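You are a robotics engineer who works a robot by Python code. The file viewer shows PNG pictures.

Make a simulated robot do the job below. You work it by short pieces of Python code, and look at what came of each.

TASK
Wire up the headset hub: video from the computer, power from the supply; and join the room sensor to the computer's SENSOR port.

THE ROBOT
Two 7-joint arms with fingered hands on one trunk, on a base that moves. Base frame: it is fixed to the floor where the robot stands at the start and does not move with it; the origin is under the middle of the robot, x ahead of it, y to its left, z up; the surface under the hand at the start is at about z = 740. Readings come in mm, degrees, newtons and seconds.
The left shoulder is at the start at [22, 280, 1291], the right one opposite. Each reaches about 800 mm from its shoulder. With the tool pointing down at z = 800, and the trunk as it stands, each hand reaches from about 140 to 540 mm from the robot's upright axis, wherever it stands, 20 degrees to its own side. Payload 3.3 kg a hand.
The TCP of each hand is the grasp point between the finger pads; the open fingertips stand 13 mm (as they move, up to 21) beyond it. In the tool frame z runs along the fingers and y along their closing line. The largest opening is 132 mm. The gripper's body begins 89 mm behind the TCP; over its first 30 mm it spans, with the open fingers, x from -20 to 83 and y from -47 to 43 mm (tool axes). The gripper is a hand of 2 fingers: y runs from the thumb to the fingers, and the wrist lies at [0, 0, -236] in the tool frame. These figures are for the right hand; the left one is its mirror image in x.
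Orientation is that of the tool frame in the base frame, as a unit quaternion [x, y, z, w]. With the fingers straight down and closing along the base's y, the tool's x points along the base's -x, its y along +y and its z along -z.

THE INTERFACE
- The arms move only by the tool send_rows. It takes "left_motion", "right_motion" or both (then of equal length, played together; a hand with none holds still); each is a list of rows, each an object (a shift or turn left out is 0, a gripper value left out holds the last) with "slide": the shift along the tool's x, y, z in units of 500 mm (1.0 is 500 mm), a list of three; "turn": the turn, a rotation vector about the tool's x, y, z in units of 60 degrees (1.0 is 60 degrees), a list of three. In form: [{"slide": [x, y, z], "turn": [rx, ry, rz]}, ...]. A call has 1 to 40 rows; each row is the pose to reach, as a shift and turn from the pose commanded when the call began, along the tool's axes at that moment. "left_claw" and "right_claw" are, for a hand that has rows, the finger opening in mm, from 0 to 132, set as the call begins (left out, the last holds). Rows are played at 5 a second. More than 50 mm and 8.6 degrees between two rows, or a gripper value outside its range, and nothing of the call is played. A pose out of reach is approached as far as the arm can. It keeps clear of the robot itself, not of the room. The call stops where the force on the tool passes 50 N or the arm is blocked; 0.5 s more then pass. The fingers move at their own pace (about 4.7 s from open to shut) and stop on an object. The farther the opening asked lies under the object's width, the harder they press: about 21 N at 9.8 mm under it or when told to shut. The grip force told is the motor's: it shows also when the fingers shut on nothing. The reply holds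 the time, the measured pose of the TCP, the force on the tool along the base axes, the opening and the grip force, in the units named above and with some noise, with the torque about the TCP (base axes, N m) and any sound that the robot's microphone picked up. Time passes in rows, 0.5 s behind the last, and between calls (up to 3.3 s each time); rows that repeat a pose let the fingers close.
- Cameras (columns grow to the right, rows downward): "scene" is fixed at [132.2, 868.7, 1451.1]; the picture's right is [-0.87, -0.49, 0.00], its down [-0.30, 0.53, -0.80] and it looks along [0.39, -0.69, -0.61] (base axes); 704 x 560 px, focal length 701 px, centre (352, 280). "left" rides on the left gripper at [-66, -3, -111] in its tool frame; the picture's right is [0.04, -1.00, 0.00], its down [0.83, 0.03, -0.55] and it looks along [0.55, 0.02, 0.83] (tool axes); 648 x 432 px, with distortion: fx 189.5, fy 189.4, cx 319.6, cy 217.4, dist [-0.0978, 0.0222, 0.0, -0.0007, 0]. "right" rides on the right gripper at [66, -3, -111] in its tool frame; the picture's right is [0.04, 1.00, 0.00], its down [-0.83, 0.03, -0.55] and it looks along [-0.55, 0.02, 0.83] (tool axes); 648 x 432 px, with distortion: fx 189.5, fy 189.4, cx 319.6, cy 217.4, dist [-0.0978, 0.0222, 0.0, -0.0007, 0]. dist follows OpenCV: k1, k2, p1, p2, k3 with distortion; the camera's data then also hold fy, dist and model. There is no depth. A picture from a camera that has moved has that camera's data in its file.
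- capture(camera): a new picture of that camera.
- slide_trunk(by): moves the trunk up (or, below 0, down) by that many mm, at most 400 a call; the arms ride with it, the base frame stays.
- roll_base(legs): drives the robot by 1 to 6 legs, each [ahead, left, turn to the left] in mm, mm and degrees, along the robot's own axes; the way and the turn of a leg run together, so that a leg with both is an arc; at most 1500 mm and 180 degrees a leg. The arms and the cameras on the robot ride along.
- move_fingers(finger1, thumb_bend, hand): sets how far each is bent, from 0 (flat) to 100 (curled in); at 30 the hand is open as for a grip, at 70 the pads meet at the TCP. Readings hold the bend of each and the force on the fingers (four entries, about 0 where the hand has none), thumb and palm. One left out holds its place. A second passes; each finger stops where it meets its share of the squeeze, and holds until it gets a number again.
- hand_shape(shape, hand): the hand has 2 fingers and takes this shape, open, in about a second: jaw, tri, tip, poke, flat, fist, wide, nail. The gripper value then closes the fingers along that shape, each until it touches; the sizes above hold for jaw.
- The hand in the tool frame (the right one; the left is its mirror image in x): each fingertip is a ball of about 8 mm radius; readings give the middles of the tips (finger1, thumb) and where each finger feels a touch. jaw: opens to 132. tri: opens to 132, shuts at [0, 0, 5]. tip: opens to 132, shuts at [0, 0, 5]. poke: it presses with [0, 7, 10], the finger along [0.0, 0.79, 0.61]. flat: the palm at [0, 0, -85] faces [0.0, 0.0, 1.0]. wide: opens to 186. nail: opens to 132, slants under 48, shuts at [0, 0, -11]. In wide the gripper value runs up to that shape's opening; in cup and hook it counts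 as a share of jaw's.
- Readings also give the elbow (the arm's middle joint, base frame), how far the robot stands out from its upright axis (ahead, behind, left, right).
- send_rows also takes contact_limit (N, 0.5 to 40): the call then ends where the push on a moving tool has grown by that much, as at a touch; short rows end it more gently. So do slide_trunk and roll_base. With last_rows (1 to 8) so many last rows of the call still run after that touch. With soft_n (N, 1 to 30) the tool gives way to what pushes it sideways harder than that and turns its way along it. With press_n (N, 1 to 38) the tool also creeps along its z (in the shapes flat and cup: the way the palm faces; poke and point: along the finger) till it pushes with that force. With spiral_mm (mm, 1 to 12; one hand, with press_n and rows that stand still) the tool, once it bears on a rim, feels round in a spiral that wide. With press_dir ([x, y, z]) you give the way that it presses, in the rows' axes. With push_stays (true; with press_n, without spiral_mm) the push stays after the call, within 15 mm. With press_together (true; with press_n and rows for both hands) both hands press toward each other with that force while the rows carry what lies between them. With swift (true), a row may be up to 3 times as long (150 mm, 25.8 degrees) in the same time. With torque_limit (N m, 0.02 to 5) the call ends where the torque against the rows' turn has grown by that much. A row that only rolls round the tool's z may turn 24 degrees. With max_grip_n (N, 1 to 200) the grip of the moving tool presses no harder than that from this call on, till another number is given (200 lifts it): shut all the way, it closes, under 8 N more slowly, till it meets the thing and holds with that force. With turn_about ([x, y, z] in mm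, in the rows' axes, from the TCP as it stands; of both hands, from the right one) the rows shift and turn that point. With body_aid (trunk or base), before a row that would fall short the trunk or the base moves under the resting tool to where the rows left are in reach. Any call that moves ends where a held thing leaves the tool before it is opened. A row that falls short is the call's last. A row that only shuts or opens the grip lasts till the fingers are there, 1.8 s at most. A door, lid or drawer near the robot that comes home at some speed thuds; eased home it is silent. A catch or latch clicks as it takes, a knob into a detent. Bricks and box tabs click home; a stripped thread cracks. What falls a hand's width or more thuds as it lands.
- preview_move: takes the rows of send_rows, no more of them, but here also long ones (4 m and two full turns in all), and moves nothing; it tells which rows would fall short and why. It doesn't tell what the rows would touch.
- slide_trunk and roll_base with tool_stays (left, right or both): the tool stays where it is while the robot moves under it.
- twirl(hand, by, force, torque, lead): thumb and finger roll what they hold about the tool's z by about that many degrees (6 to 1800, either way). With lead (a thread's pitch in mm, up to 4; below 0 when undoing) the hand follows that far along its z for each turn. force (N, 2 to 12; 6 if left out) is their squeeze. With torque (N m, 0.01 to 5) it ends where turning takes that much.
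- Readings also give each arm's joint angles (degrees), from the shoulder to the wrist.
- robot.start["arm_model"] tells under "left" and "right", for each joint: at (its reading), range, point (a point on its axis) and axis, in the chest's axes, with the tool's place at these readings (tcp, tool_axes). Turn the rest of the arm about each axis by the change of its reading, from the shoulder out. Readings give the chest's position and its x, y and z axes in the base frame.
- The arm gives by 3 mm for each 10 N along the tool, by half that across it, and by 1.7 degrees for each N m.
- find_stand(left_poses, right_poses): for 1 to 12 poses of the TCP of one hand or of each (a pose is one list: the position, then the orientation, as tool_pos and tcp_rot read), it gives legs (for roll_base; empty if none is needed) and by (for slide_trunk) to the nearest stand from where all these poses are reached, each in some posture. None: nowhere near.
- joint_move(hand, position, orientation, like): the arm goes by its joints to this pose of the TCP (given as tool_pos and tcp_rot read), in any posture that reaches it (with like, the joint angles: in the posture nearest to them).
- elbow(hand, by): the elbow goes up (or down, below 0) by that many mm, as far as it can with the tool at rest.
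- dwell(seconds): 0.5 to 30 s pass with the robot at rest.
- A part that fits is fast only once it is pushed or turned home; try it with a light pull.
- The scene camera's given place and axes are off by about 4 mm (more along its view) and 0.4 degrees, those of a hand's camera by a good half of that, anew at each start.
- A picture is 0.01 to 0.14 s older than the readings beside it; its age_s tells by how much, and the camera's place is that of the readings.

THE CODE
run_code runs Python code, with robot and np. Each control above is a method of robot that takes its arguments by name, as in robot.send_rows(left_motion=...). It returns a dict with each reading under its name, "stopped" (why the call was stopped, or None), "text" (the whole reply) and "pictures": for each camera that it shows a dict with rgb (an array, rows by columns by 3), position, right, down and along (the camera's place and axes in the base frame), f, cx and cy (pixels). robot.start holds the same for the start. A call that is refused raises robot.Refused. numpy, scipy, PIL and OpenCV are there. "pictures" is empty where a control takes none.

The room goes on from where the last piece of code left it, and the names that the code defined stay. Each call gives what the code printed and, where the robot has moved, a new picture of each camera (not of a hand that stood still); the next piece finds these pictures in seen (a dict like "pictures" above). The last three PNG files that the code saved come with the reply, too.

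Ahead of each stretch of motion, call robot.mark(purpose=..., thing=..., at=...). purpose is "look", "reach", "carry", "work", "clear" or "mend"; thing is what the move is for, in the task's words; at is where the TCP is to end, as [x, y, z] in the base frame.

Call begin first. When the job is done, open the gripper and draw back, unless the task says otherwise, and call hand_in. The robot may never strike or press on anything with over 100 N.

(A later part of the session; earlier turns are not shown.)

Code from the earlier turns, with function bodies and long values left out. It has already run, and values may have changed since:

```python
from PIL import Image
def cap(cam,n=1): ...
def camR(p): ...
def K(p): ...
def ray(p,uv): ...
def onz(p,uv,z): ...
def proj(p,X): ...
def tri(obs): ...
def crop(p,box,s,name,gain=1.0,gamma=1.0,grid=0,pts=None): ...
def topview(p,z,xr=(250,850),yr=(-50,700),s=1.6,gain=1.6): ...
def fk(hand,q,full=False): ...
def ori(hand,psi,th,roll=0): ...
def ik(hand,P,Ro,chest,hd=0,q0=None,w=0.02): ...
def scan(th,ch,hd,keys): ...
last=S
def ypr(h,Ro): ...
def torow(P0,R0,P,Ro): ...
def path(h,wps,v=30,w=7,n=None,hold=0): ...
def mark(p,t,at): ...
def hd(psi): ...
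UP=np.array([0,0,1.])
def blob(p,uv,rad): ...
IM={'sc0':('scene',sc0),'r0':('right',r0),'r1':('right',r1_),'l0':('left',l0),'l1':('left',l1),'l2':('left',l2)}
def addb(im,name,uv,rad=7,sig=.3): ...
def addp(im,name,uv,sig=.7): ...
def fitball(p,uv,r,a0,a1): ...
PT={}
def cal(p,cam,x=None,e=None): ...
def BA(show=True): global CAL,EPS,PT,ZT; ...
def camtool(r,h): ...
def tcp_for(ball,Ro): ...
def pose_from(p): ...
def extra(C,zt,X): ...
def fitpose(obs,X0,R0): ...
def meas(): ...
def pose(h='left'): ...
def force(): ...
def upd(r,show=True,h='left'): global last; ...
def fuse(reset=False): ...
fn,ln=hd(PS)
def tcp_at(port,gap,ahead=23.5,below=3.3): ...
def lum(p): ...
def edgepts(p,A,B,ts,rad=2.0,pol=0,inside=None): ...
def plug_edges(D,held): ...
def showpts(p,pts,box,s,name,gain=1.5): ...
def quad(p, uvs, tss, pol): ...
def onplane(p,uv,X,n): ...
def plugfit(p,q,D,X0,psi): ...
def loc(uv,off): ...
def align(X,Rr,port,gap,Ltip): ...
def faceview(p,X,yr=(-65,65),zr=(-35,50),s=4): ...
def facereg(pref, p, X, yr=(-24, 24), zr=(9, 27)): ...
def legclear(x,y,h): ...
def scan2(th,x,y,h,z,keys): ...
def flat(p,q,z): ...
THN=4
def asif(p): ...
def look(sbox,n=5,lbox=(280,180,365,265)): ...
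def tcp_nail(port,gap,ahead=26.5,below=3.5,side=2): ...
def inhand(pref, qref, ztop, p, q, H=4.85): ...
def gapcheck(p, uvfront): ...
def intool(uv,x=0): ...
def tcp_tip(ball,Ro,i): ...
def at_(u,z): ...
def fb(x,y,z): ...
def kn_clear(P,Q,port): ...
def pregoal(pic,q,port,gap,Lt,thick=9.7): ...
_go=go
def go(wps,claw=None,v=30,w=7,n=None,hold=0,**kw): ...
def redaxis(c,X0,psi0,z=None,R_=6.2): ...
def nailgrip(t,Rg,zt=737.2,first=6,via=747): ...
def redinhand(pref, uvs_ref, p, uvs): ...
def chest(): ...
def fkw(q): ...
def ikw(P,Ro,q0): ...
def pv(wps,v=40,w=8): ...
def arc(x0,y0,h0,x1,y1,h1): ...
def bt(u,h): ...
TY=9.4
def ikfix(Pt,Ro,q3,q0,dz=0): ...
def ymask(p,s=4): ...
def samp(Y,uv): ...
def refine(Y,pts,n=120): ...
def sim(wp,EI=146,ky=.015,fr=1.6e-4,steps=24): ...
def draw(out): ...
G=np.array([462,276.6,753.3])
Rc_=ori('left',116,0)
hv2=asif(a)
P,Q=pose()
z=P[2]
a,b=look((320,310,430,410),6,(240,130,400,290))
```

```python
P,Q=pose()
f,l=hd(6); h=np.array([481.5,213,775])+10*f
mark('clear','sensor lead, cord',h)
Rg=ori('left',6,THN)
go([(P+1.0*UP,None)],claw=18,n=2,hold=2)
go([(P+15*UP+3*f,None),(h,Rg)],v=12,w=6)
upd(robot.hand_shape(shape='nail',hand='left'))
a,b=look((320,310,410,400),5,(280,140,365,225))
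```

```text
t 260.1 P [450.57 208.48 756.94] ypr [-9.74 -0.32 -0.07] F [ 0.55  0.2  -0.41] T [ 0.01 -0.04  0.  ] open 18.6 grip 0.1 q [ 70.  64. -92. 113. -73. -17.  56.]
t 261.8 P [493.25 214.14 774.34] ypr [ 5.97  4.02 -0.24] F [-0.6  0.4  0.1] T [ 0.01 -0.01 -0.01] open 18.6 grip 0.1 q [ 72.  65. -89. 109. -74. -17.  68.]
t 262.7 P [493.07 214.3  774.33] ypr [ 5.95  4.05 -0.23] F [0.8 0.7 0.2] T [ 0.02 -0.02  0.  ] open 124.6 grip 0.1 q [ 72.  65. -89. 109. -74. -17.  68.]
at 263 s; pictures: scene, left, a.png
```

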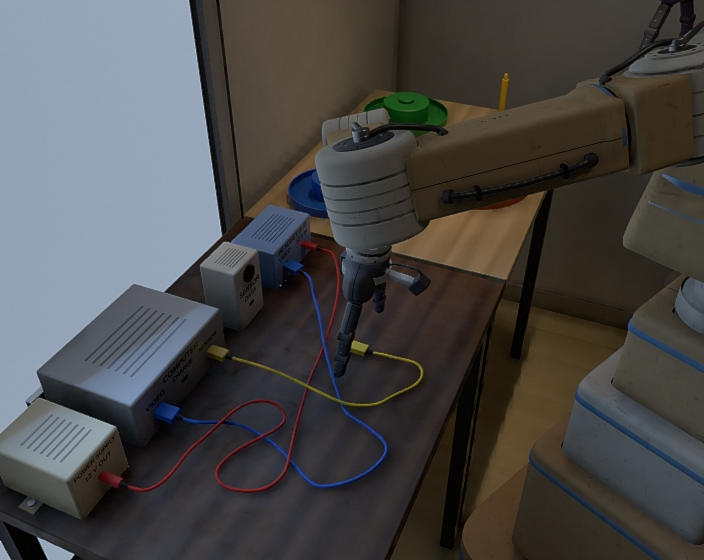

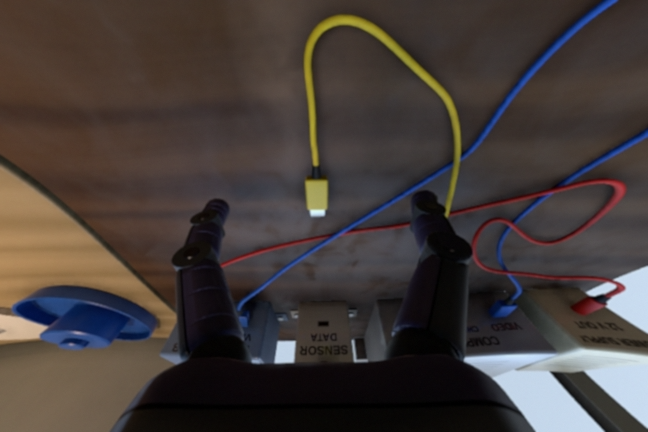

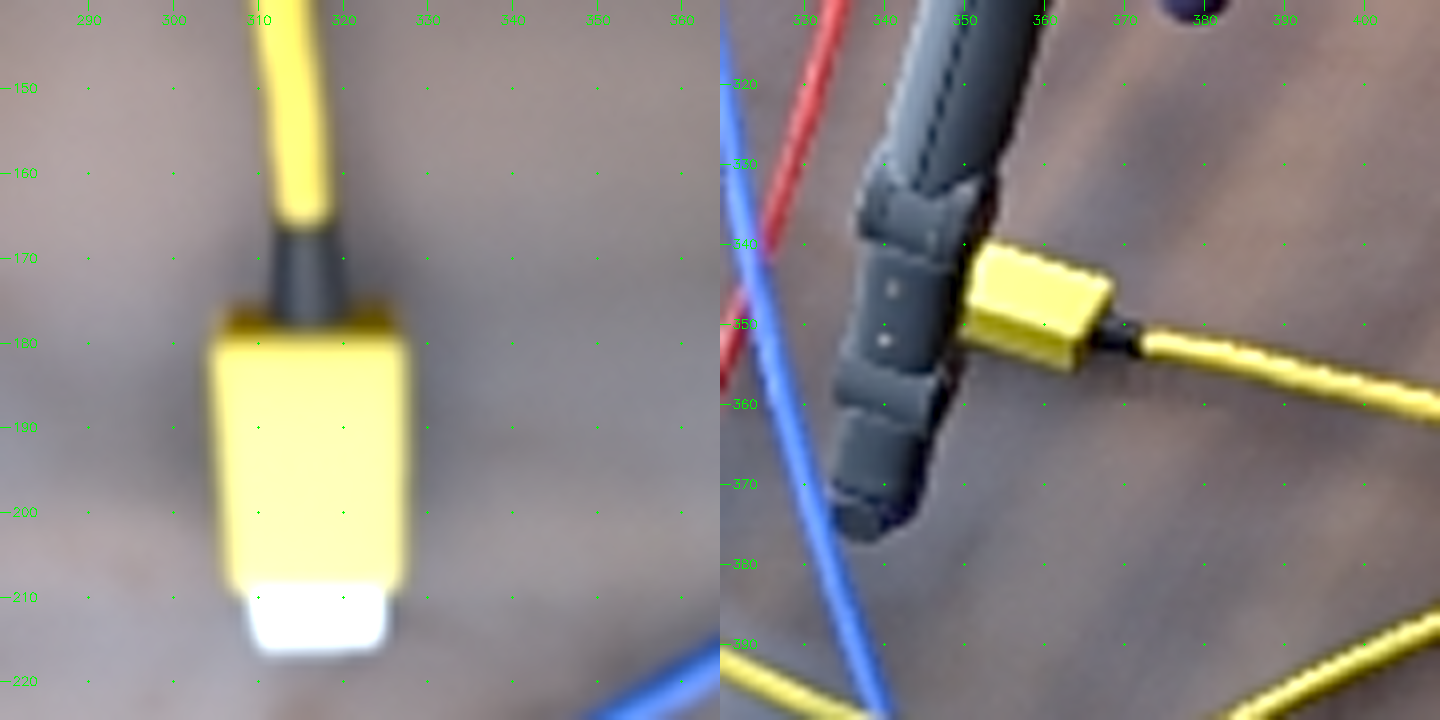

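```python
hv=asif(a)
q=np.array([(304.2,179.8),(327.7,179.3),(326.9,209),(306.7,209.8)])
rear,psi=flat(hv,q,ZT+TY); f,l=hd(psi)
t=rear+10.0*f-1*l; t[2]=737.4; Rg=ori('left',psi,THN)
mark('reach','sensor lead, free plug',t)
go([(t+31*UP,Rg)],claw=25,n=12,hold=4)
print(last['left_fingertips'])
if last['left_opening']<32:
    go([(t+13*UP,Rg)],v=6)
a,b=look((320,310,410,400),5,(275,165,360,250))
```

```text
rear [483.12 211.93 750.96] psi 4.5 L 27.0 W 17.3 16.6
t 267.9 P [494.24 211.51 768.43] ypr [ 4.42  4.27 -0.1 ] F [-0.3   0.28 -0.32] T [-0.04  0.   -0.01] open 25.3 grip 0.1 q [ 71.  64. -90. 109. -74. -18.  66.]
[[-0.1, 21.0, -11.2], [-1.0, -21.3, -10.1]]
t 269.4 P [494.14 212.25 750.25] ypr [ 4.41  4.19 -0.03] F [-0.4  0.1 -1. ] T [-0.04 -0.04  0.  ] open 25.3 grip 0.1 q [ 68.  63. -90. 106. -70. -20.  64.]
at 269 s; pictures: scene, left, a.png
```

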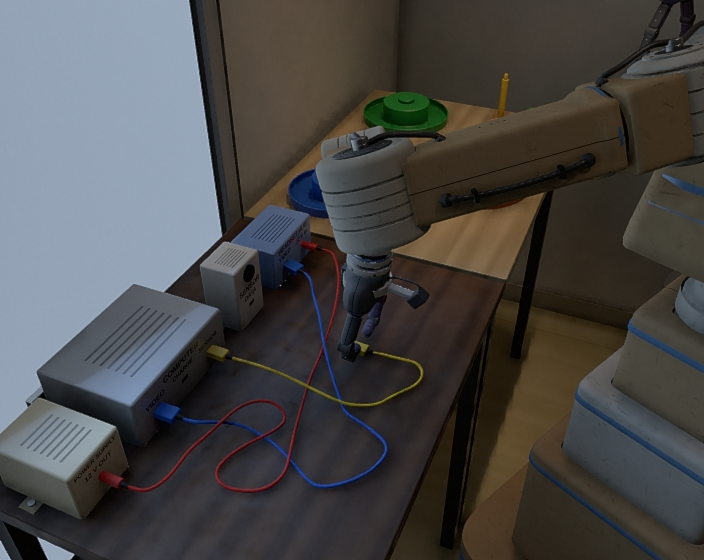

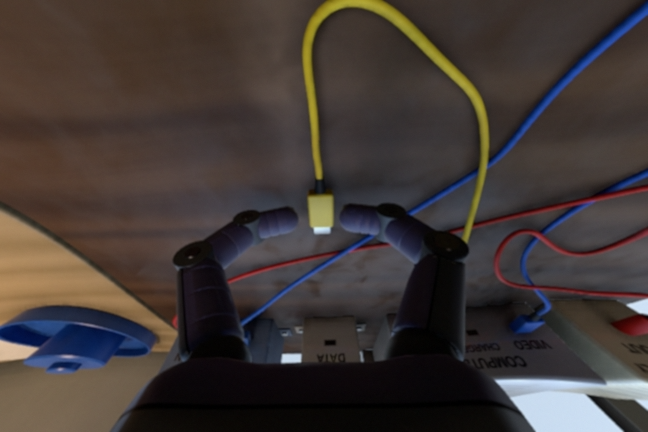

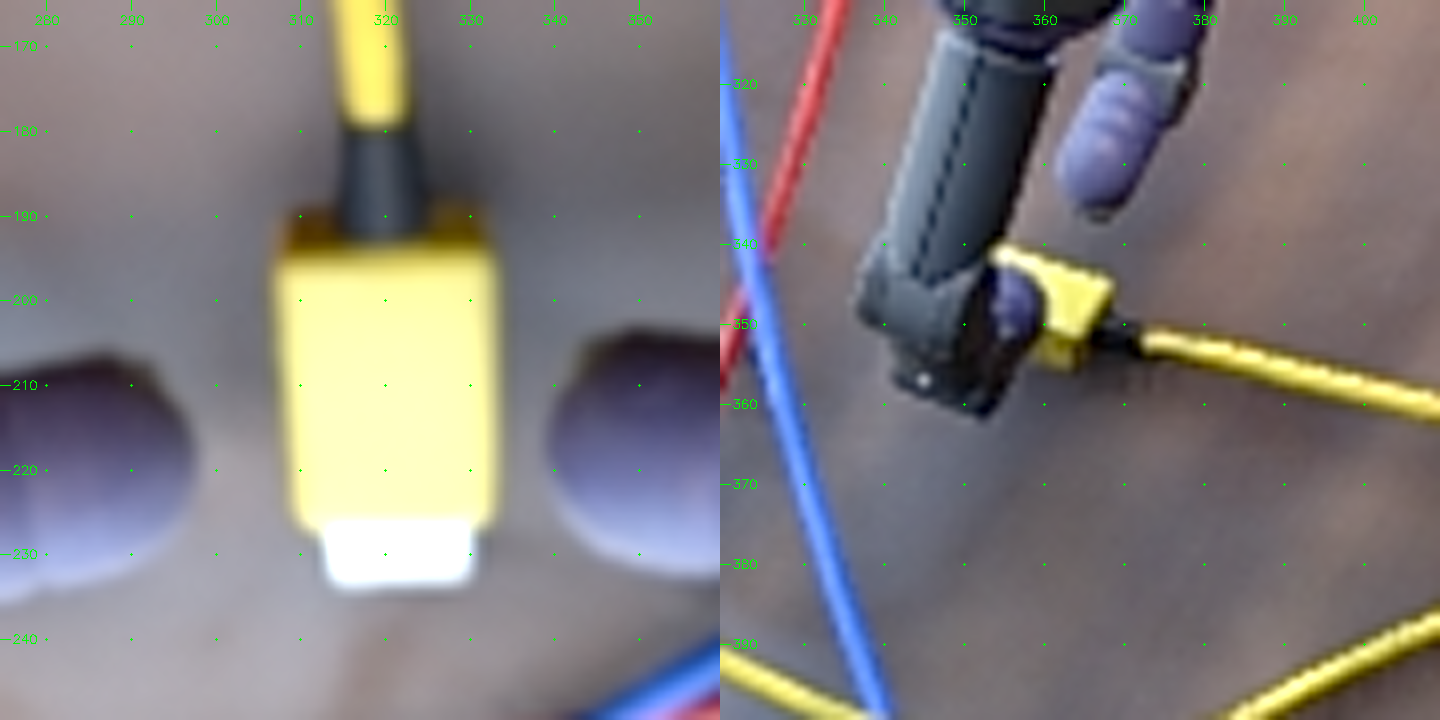

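```python
hv=asif(a)
q=np.array([(307.0,195.6),(333.3,194.2),(332.9,226.2),(309.6,227.6)])
rear,psi=flat(hv,q,ZT+TY); f,l=hd(psi); print(pose()[0],meas()[0])
t=rear+9.8*f-1*l; Rg=ori('left',psi,THN)
nailgrip(t,Rg,zt=737.4,via=746)
a,b=look((320,310,410,400),6,(275,180,360,265)); refA=a
```

```text
rear [482.84 212.81 750.96] psi 3.9 L 26.5 W 16.6 16.7
[493.44 211.85 750.44] [494.14 212.25 750.25]
t 270.6 P [492.95 212.5  737.19] ypr [3.87 4.05 0.06] F [ 0.2 -0.1  0. ] T [0.   0.   0.03] open 25.2 grip 0.1 q [ 66.  62. -91. 104. -68. -20.  62.]
t 273.3 P [493.11 212.43 735.62] ypr [3.93 4.09 0.06] F [-0.06  0.78  3.62] T [-0.04 -0.01  0.02] open 14.5 grip 6.0 q [ 66.  62. -91. 104. -68. -20.  61.]
[[0.0, 14.2, -11.7], [0.0, -16.1, -12.6]] [[-0.2, 8.2, -11.2], [-1.4, -11.1, -10.1]] [5.5, 0.0, 0.1, 0.1, 6.2, 0.0]
at 273 s; pictures: scene, left, a.png
```

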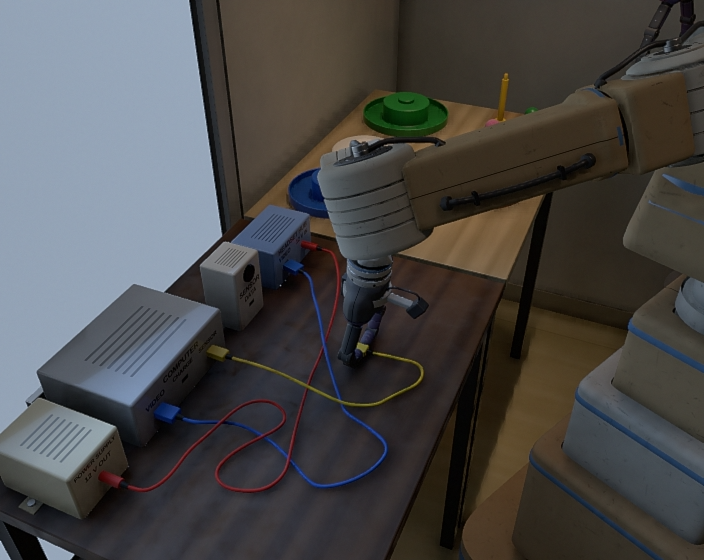

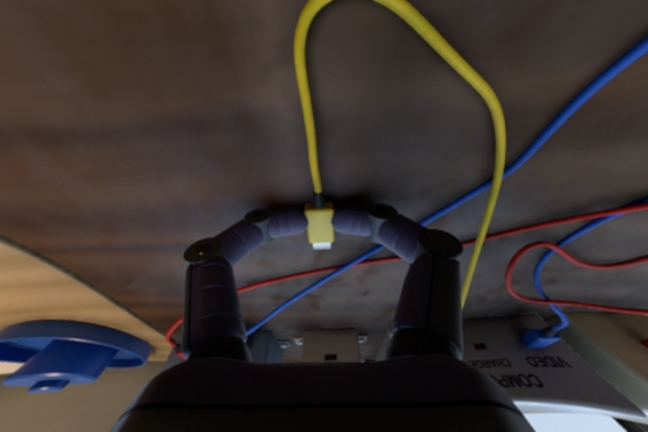

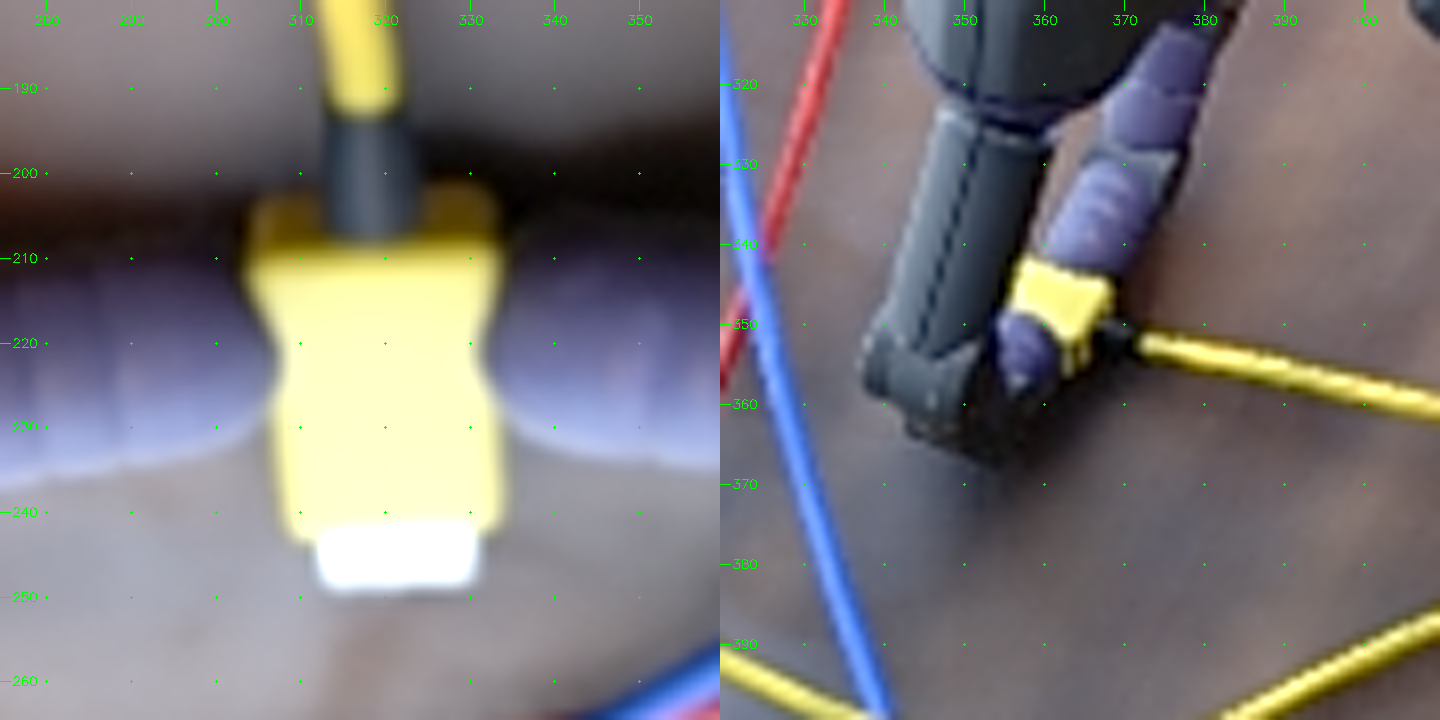

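```python
cref=cal(refA,'left')
q0=np.array([(303.3,210.3),(333.9,208.8),(334,242.2),(308,243.6)])
TSS=[np.linspace(.1,.9,9),[.03,.07,.11,.65,.75,.85,.92],[.04,.08,.92,.96],[.08,.15,.25,.35,.9,.94,.97]]
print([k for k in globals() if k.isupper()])
for pol in (1,-1):
    try: print(pol,quad(refA,q0,TSS,pol)[0])
    except Exception as e: print(e)
flat(cref,q0,ZT+TY)
P,Q=pose()
_go([(P,None)],n=2,hold=3,claw=0,press_n=4,max_grip_n=200); Ztab=meas()[0][2]
print(last['left_fingertips'],last.get('left_touch'),last['left_finger forces'])
a,b=look((320,310,410,400),6,(275,180,360,265)); refB=a
Rp=ori('left',5.3,THN+.3)
t=tcp_nail(PT['sens'],11,28,3,1.5); t[2]=Ztab+28.55; P,Q=pose()
wps=[(P+22*UP,None),(P+48*UP+45*fn,Rp),(t-30*fn+8*UP,Rp),(t,Rp)]
print(PT['sens'],t,pv(wps,20,7),pv(wps+[(t+22*fn,None)],20,7))
```

```text
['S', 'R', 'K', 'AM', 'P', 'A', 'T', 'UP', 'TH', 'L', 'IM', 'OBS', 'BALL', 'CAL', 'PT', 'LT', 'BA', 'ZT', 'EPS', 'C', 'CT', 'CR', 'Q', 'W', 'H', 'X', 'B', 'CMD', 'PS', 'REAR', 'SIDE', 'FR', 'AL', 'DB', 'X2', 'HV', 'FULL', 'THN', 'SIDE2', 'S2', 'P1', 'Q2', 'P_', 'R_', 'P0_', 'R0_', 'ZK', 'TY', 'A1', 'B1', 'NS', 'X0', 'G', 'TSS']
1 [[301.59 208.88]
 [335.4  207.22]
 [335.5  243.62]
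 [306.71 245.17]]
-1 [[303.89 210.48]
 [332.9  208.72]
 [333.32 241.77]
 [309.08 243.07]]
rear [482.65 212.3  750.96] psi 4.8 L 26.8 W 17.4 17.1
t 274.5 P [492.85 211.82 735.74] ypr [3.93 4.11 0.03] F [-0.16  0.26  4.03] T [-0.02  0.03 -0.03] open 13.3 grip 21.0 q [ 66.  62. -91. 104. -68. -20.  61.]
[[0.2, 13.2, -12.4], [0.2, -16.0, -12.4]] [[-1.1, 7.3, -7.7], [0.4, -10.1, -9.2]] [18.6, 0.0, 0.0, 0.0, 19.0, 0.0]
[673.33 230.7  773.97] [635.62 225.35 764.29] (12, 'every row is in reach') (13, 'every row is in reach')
at 275 s; pictures: scene, a.png
```

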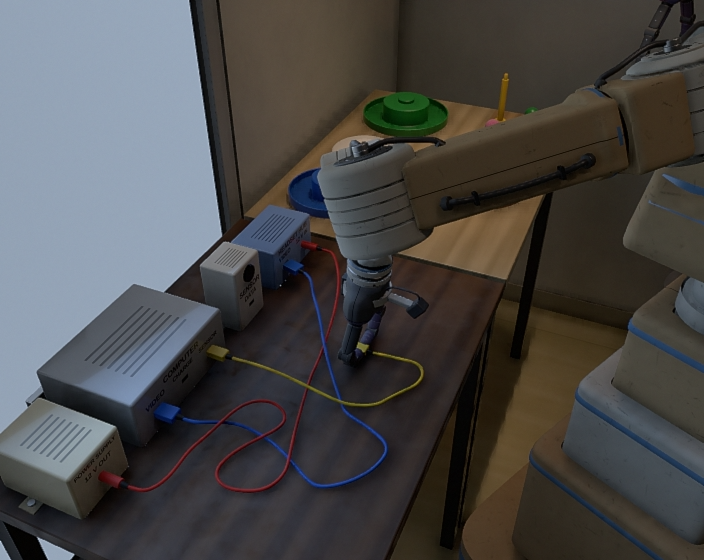

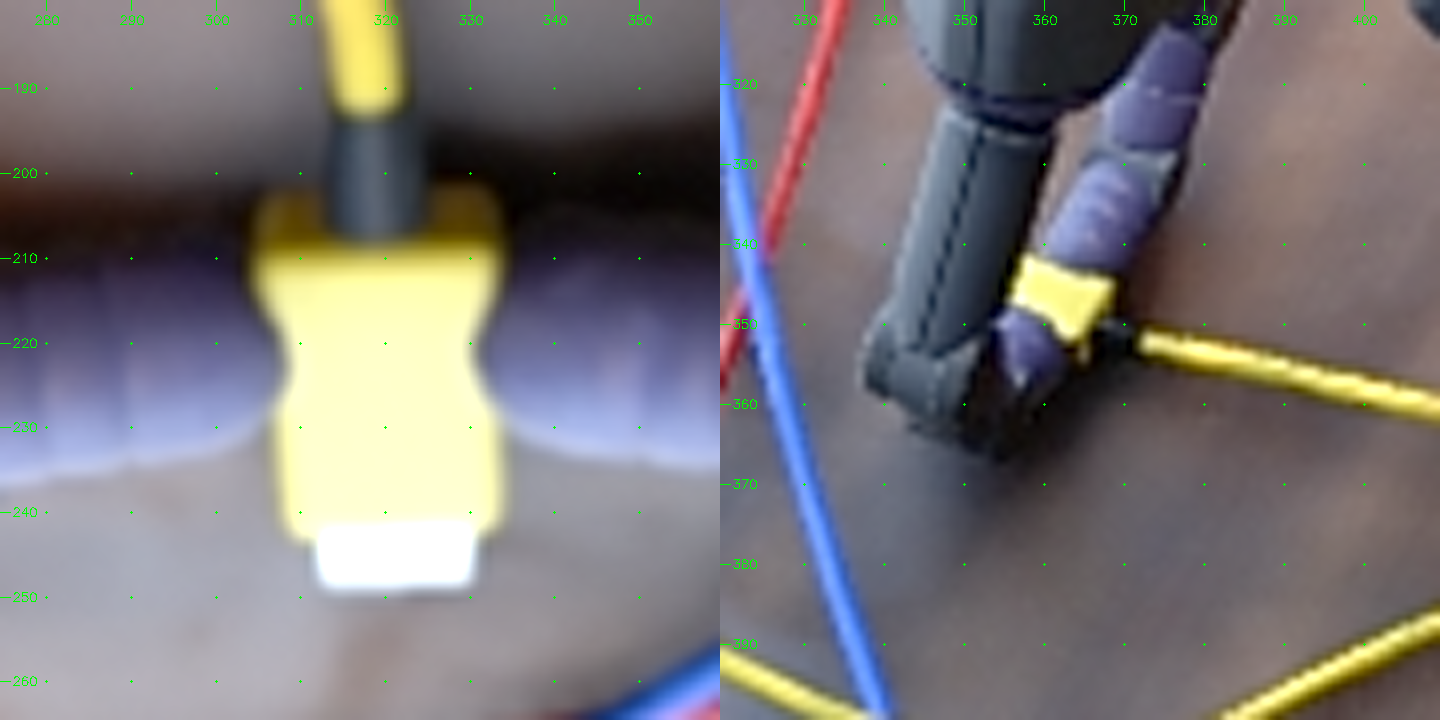

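```python
mark('carry','sensor lead plug to the room sensor',t)
P,Q=pose()
wps=[(P+18*UP,None),(P+38*UP+40*fn,Rp),(t-30*fn+4*UP,Rp),(t,Rp)]
go(wps,v=14,w=6,hold=1)
a,b=look((225,270,305,350),6,(275,190,360,275)); picS=a
```

```text
t 278.7 P [636.26 225.68 764.95] ypr [5.12 4.52 0.06] F [-0.7  0.7  0.3] T [-0.05  0.02 -0.01] open 11.9 grip 21.4 q [ 77.  46. -90.  57. -71.  -5.  35.]
at 279 s; pictures: scene, left, a.png
```

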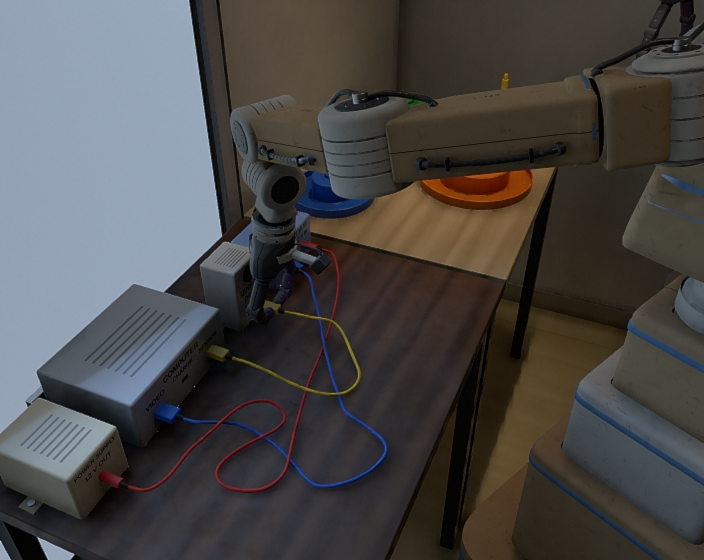

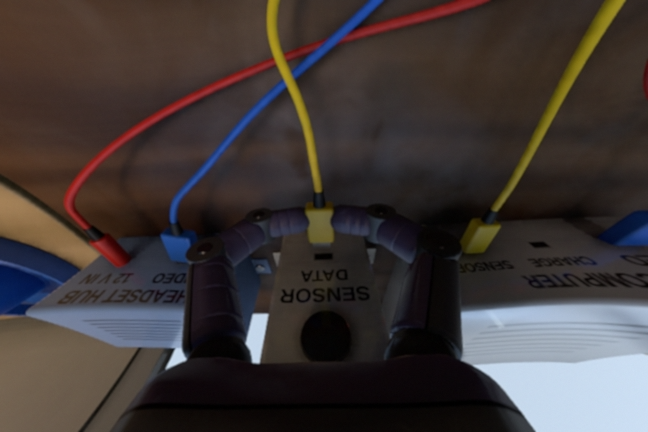

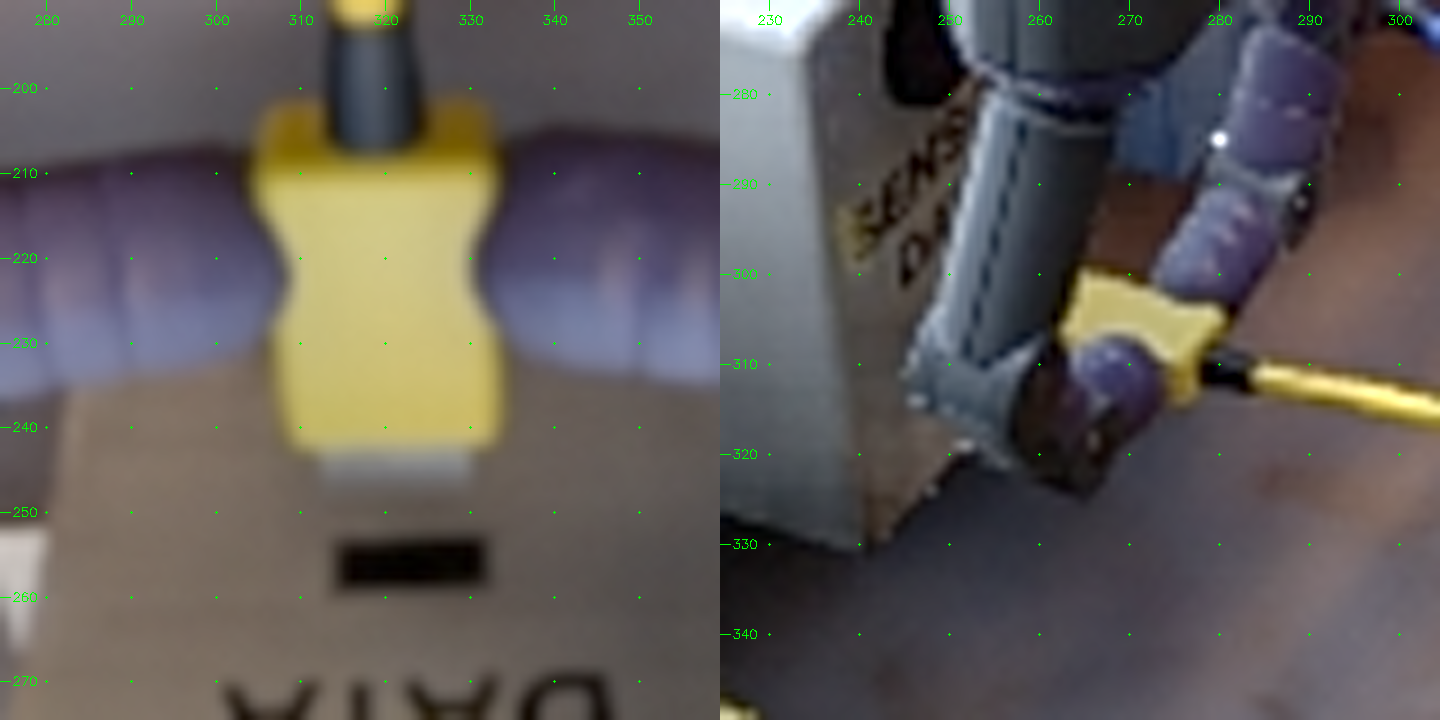

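```python
IM['ysens']=('left',picS); uvp=addb('ysens','sens',(323,256),(13,6)); BA(False); c=cal(picS,'left',e=EPS['ysens']); print(uvp,{k:v.round(1) for k,v in PT.items()},EPS['ysens'])
def yq(p):
    im=p['rgbf']; y=np.clip((im[...,0]+im[...,1])/2-.6*im[...,2],0,None); return {'rgbf':np.dstack([y,y,y]).astype(np.float32),'rgb':np.dstack([y,y,y]).astype(np.uint8)}
qr=quad(yq(refB),q0,TSS,-1)[0]; qs=quad(yq(picS),q0,TSS,-1)[0]; print(qr,qs)
cref=cal(refB,'left')
X,Rr=inhand(cref,qr,ZT+TY,c,qs,TY/2); port=onplane(c,uvp,PT['sens'],fn); t,Qi=align(X,Rr,port,3,35.8)
print(port,t,ypr('left',Qi),pose()[0],meas()[0])
print(kn_clear(t+12*fn,Qi,'sens'),(PT['sens']-(t+12*fn+Qi.apply([22,0,-86])))@fn)
```

```text
[323.33 256.07] {'T_b1': array([580.3, 271.1, 742.2]), 'T_hubL': array([683.7, 154.5, 742.1]), 'T_hubR': array([694.8,  28.7, 742.2]), 'T_sensL': array([672.1, 264.5, 742.3]), 'T_sensR': array([677.9, 197.3, 742.3]), 'b1r': array([580.4, 271.1, 760.6]), 'b1t': array([605. , 247.7, 759.1]), 'b2r': array([608.5, 299.5, 759.5]), 'b2t': array([633.3, 275.8, 758.2]), 'compC': array([655.2, 405. , 774. ]), 'compS': array([661.2, 345.3, 774. ]), 'compV': array([648.8, 464.5, 774. ]), 'hubP': array([690.3,  62. , 773.9]), 'hubV': array([684.5, 121.5, 773.8]), 'psu': array([637.8, 573.3, 773.9]), 'sens': array([673.4, 230.9, 773.9]), 'x11': array([538.6, 309.1, 752. ]), 'x12': array([550.1, 347.3, 750.2]), 'x21': array([505.1, 340.3, 744.6]), 'x22': array([509.2, 385.6, 746.7]), 'y1c': array([397.1, 312. , 757.3]), 'y2c': array([358.3, 305.1, 757. ])} [-0.44 -0.31  0.06  0.03 -0.03  0.01]
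[[304.48 209.55]
 [333.01 208.3 ]
 [333.48 241.77]
 [308.68 242.8 ]] [[304.36 209.04]
 [332.82 207.79]
 [333.44 241.67]
 [308.69 242.22]]
psi0 4.6 slip [-0.17 -0.03 -0.21  0.94 -0.24  0.17]
plug ypr [ 5.84 -0.69  0.92] port-tip (fwd,left,up) [13.11  0.7  -2.33]
[673.35 231.04 774.02] [645.92 227.02 762.61] [ 5.15  3.75 -0.89] [636.06 225.48 764.62] [636.26 225.68 764.95]
7.511145635662847 -0.6413914961389047
at 279 s; pictures: none, as the robot has not moved
```

```python
print('sensor top',onplane(cal(b,'scene'),(234.2,275),PT['sens'],fn))
Qi=ori('left',5.15,4.3,-0.5); t[2]=763.5
Pface=t+3*fn
mark('work','sensor lead plug into the room sensor',Pface+8.3*fn)
r=go([(t,Qi),(Pface+6*fn,Qi)],v=1.6,contact_limit=3); print(r['stopped'],'in',(meas()[0]-Pface)@fn)
a,b=look((215,255,295,335),6,(275,190,360,275))
```

```text
sensor top [669.95 264.53 848.61]
t 281.6 P [649.37 227.98 763.7 ] ypr [ 5.13  4.38 -0.56] F [1.4 0.3 1. ] T [-0.01  0.    0.02] open 11.8 grip 20.7 q [ 77.  43. -92.  49. -70.  -2.  30.]
    ["stopped in row 12 (left hand): the force on the tool changed by as much as was asked; the commanded pose now lies on the row's line, as far along as the tool got"]
stopped in row 12 (left hand): the force on the tool changed by as much as was asked; the commanded pose now lies on the row's line, as far along as the tool got in 0.5316338597128192
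at 282 s; pictures: scene, left, a.png
```

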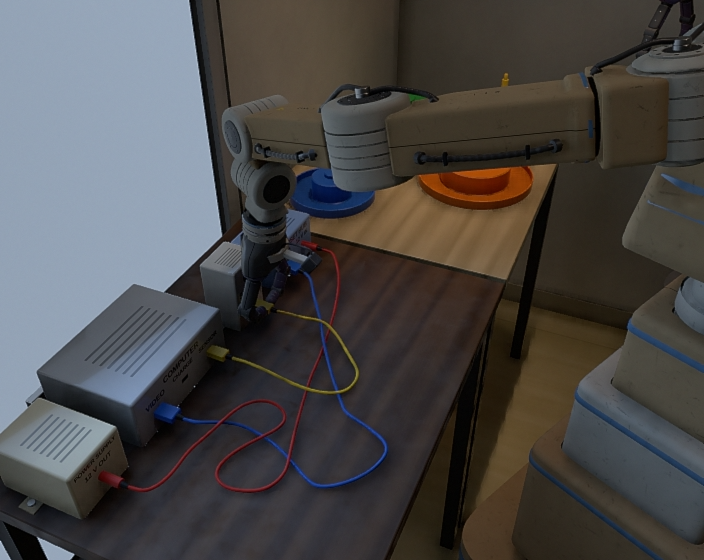

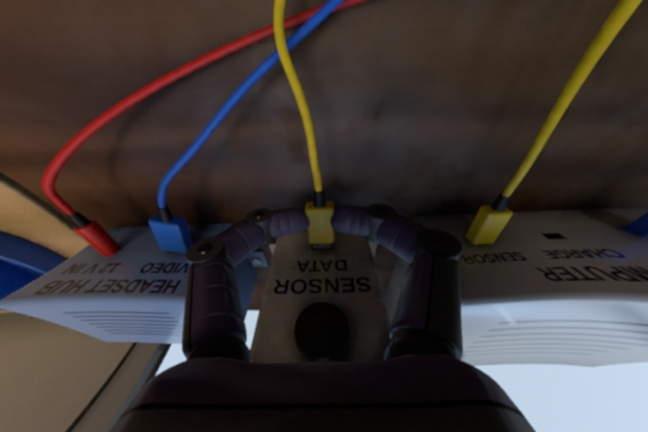

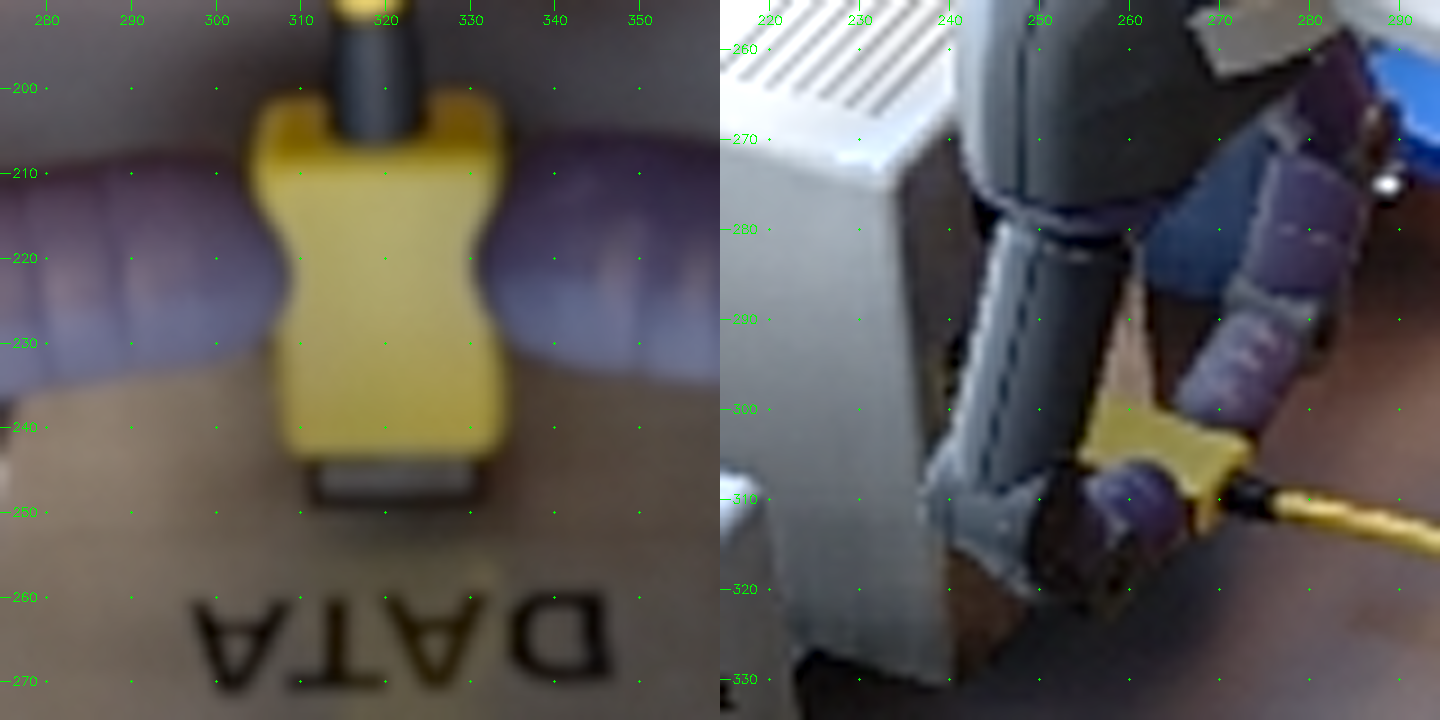

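```python
c2=cal(a,'left'); qs2=quad(yq(a),q0+[0,.5],TSS,-1)[0]; print(qs2-qs)
X2_,R2_=inhand(cref,qr,ZT+TY,c2,qs2,TY/2)
print(proj(c2,[PT['sens']+2.7*UP,PT['sens'],PT['sens']-2.7*UP]),proj(c,[PT['sens']+2.7*UP,PT['sens']-2.7*UP]))
t2,Q2_=align(X2_,R2_,port,0,35.8); print(t2,ypr('left',Q2_),pose()[0],meas()[0])
g=lum(a); print(np.round(g[240:254,316:327].mean(1),1)); g=lum(picS); print(np.round(g[240:262,317:328].mean(1),1))
print(r['text'][:900])
```

```text
[[ 0.21  0.19]
 [ 0.17  0.05]
 [ 0.2   0.64]
 [-0.02  0.82]]
psi0 4.6 slip [-0.05  0.04  0.01  0.42 -1.46  0.15]
[[321.04 247.79]
 [321.03 244.95]
 [321.03 242.19]] [[323.26 258.76]
 [323.11 253.24]]
plug ypr [ 5.91 -1.68 -0.14] port-tip (fwd,left,up) [-0.91 -0.3  -1.46]
[647.94 227.58 762.71] [ 5.05  2.62 -0.38] [649.17 227.93 763.42] [649.37 227.98 763.7 ]
[64.4 63.7 58.4 45.1 31.5 27.8 27.5 22.2 13.5  8.6 13.1 16.8 17.9 19.2]
[90.3 88.2 81.1 71.  62.4 54.3 46.6 40.7 37.1 34.5 34.3 35.2 31.9 20.3  6.5  1.4  0.8  0.8  3.2 17.5 31.9 37.8]
t: 281.6
left_tool_pos: [649.5, 228.3, 763.6]
left_tcp_rot: [0.998, 0.045, 0.039, 0.003]
left_contact_force: [1.4, 0.3, 1.0]
left_torque: [-0.01, 0.0, 0.02]
left_opening: 11.8
left_grip_force: 20.7
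left_shape: nail
left_bend: [73.0, 56.0]
left_finger forces: [17.8, 0.1, 0.0, 0.1, 17.7, 0.1]
left_fingertips: [[0.0, 13.4, -11.2], [0.2, -16.0, -12.4]]
left_touch: [[0.4, 7.8, -8.7], [0.4, -8.8, -9.1]]
left_joint angles: [77.2, 42.9, -91.5, 48.7, -70.3, -2.4, 30.5]
left_elbow: [439.3, 290.6, 1125.5]
right_tool_pos: [255.4, -426.6, 1022.5]
right_tcp_rot: [0.17, 0.985, -0.001, -0.002]
right_contact_force: [0.0, 0.7, -1.4]
right_torque: [0.05, 0.01, 0.01]
right_opening: 132.0
right_grip_force: 0.1
right_shape: jaw
right_bend: [30.0, 30.0]
right_finger forces: [0.1, 0.1, 0.1, 0.0, 0.0, 0.0]
right_fingertips: [[0.4, 73.8, 5.2], [-0.8, -73.7, 4.7]]
right_joint angles: [131.2, 43.0, -105.7, 125.1, -
at 282 s; pictures: none, as the robot has not moved
```

```python
P,Q=pose(); P1=P+.3*UP
r=go([(P1+.5*fn,None),(P1+13*fn,None)],v=1.1,contact_limit=14); print(r['stopped'],'in',(meas()[0]-Pface)@fn,[x for x in r['text'].split('\n') if 'heard' in x],last['left_finger forces'])
a,b=look((215,255,295,335),6,(275,190,360,275))
```

```text
t 284.5 P [653.83 228.33 763.04] ypr [ 4.93  4.03 -0.45] F [ 2.2 -0.7  0.4] T [ 0.02 -0.02  0.01] open 11.8 grip 20.3 q [ 78.  41. -92.  44. -70.  -1.  28.]
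    ['heard: snap', "stopped in row 12 (left hand): the force on the tool changed by as much as was asked; the commanded pose now lies on the row's line, as far along as the tool got"]
stopped in row 12 (left hand): the force on the tool changed by as much as was asked; the commanded pose now lies on the row's line, as far along as the tool got in 5.006836162547873 ['heard: snap'] [18.3, 0.0, 0.1, 0.1, 17.8, 0.0]
at 285 s; pictures: scene, left, a.png
```

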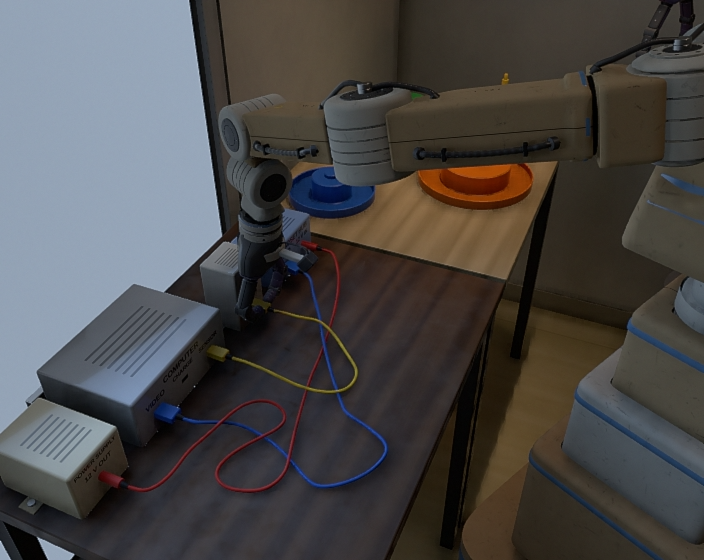

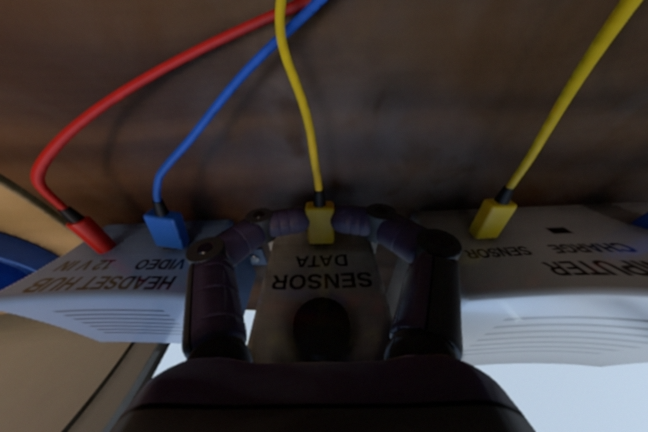

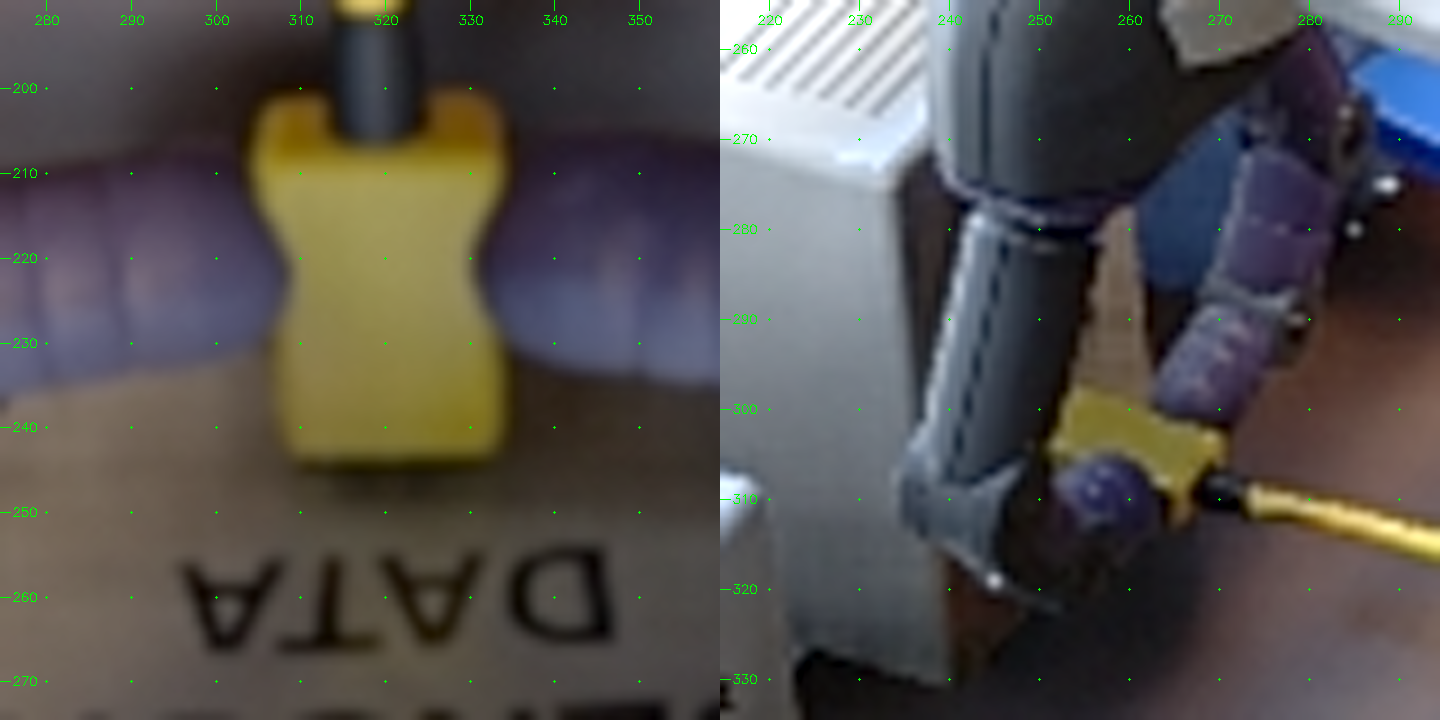

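```python
P,Q=pose(); m0=meas()[0]
r=go([(P-2.5*fn,None)],v=1.2,hold=3); print('moved',(meas()[0]-m0)@fn,r.get('left_mean force'),[x for x in r['text'].split('\n') if 'heard' in x])
a,b=look((215,255,295,335),6,(275,190,360,275))
c3=cal(a,'left'); qs3=quad(yq(a),q0+[0,.5],TSS,-1)[0]; X3,R3=inhand(cref,qr,ZT+TY,c3,qs3,TY/2); print('rear from face',(PT['sens']-X3)@fn)
```

```text
t 286.0 P [653.59 228.28 764.14] ypr [ 5.04  4.09 -0.44] F [ 7.55 -0.37  0.46] T [-0.02  0.03  0.  ] open 11.8 grip 21.2 q [ 78.  42. -92.  46. -71.  -1.  29.]
moved -0.24748197708060343 [7.55, -0.37, 0.46] []
psi0 4.6 slip [ 0.01 -0.01  0.04  0.88 -1.39  0.04]
rear from face 30.03895092510286
at 286 s; pictures: scene, a.png
```

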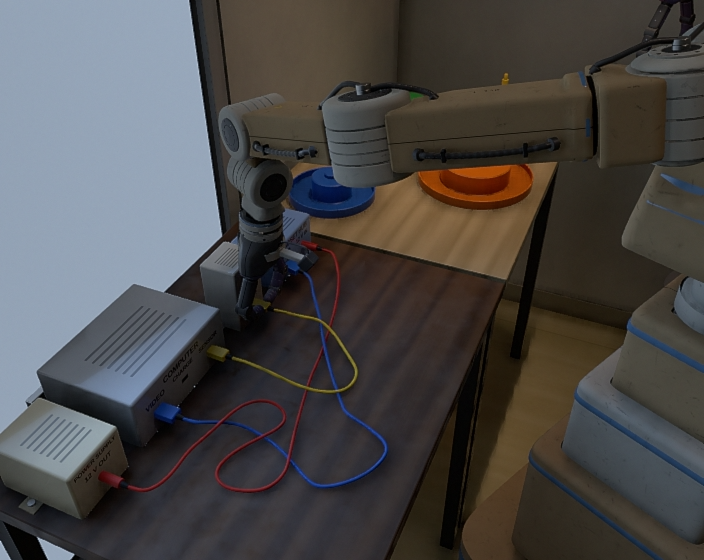

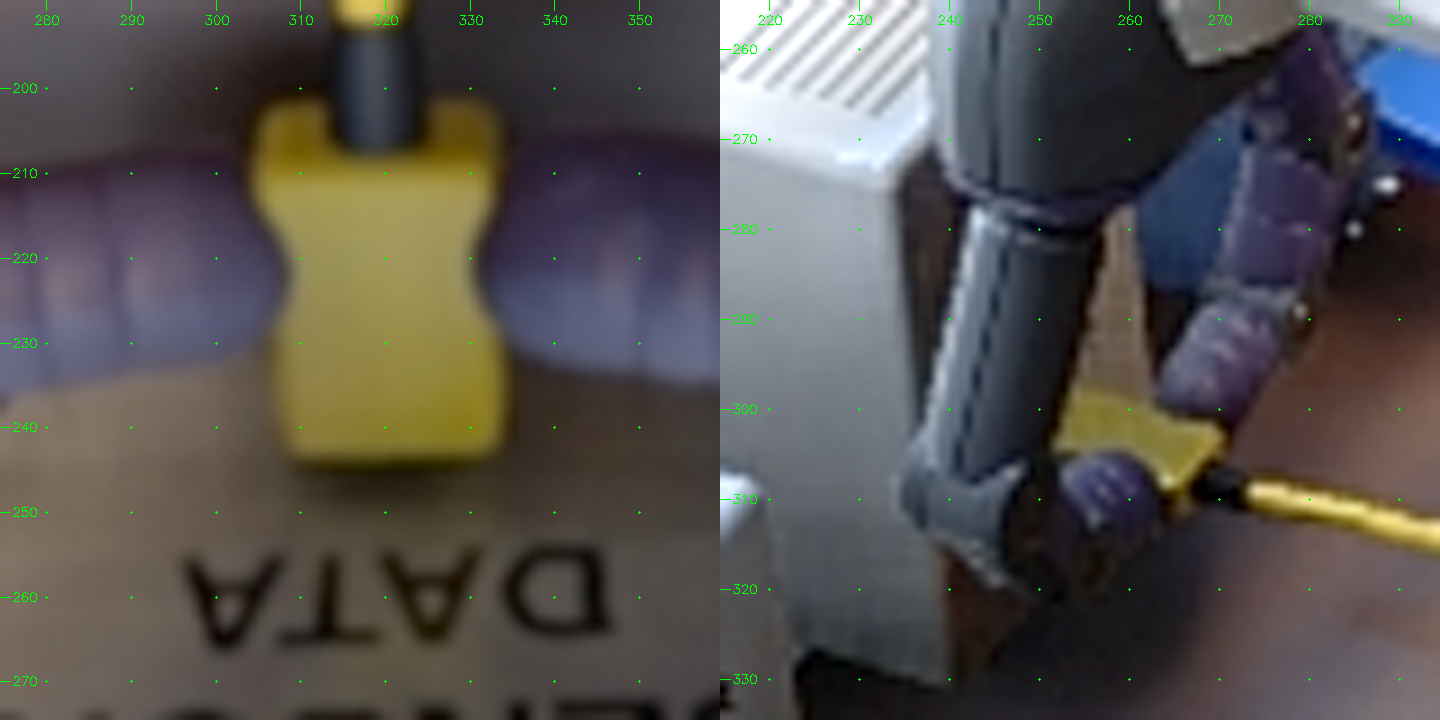

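```python
a=cap('left',10); b=cap('scene',10); c3=cal(a,'left'); s3=cal(b,'scene')
def model(port,d): return np.array([port-d*fn+sg*8.2*ln+TY/2*UP+k*27.3*fn for k in (0,1) for sg in (1,-1)])
ims=[crop(a,(460,190,530,260),8,None,2.0,.75,10,proj(c3,model(PT['compS'],30))),crop(a,(285,190,355,260),8,None,2.0,.75,10,proj(c3,model(PT['sens'],30)))]
ims2=[crop(b,(200,335,235,370),16,None,2.2,.75,10,proj(s3,model(PT['compS'],30))),crop(b,(245,288,280,323),16,None,2.2,.75,10,proj(s3,model(PT['sens'],30)))]
Image.fromarray(np.vstack([np.hstack(ims),np.hstack(ims2)])).save('a.png')
```

```text
at 286 s; pictures: a.png
```

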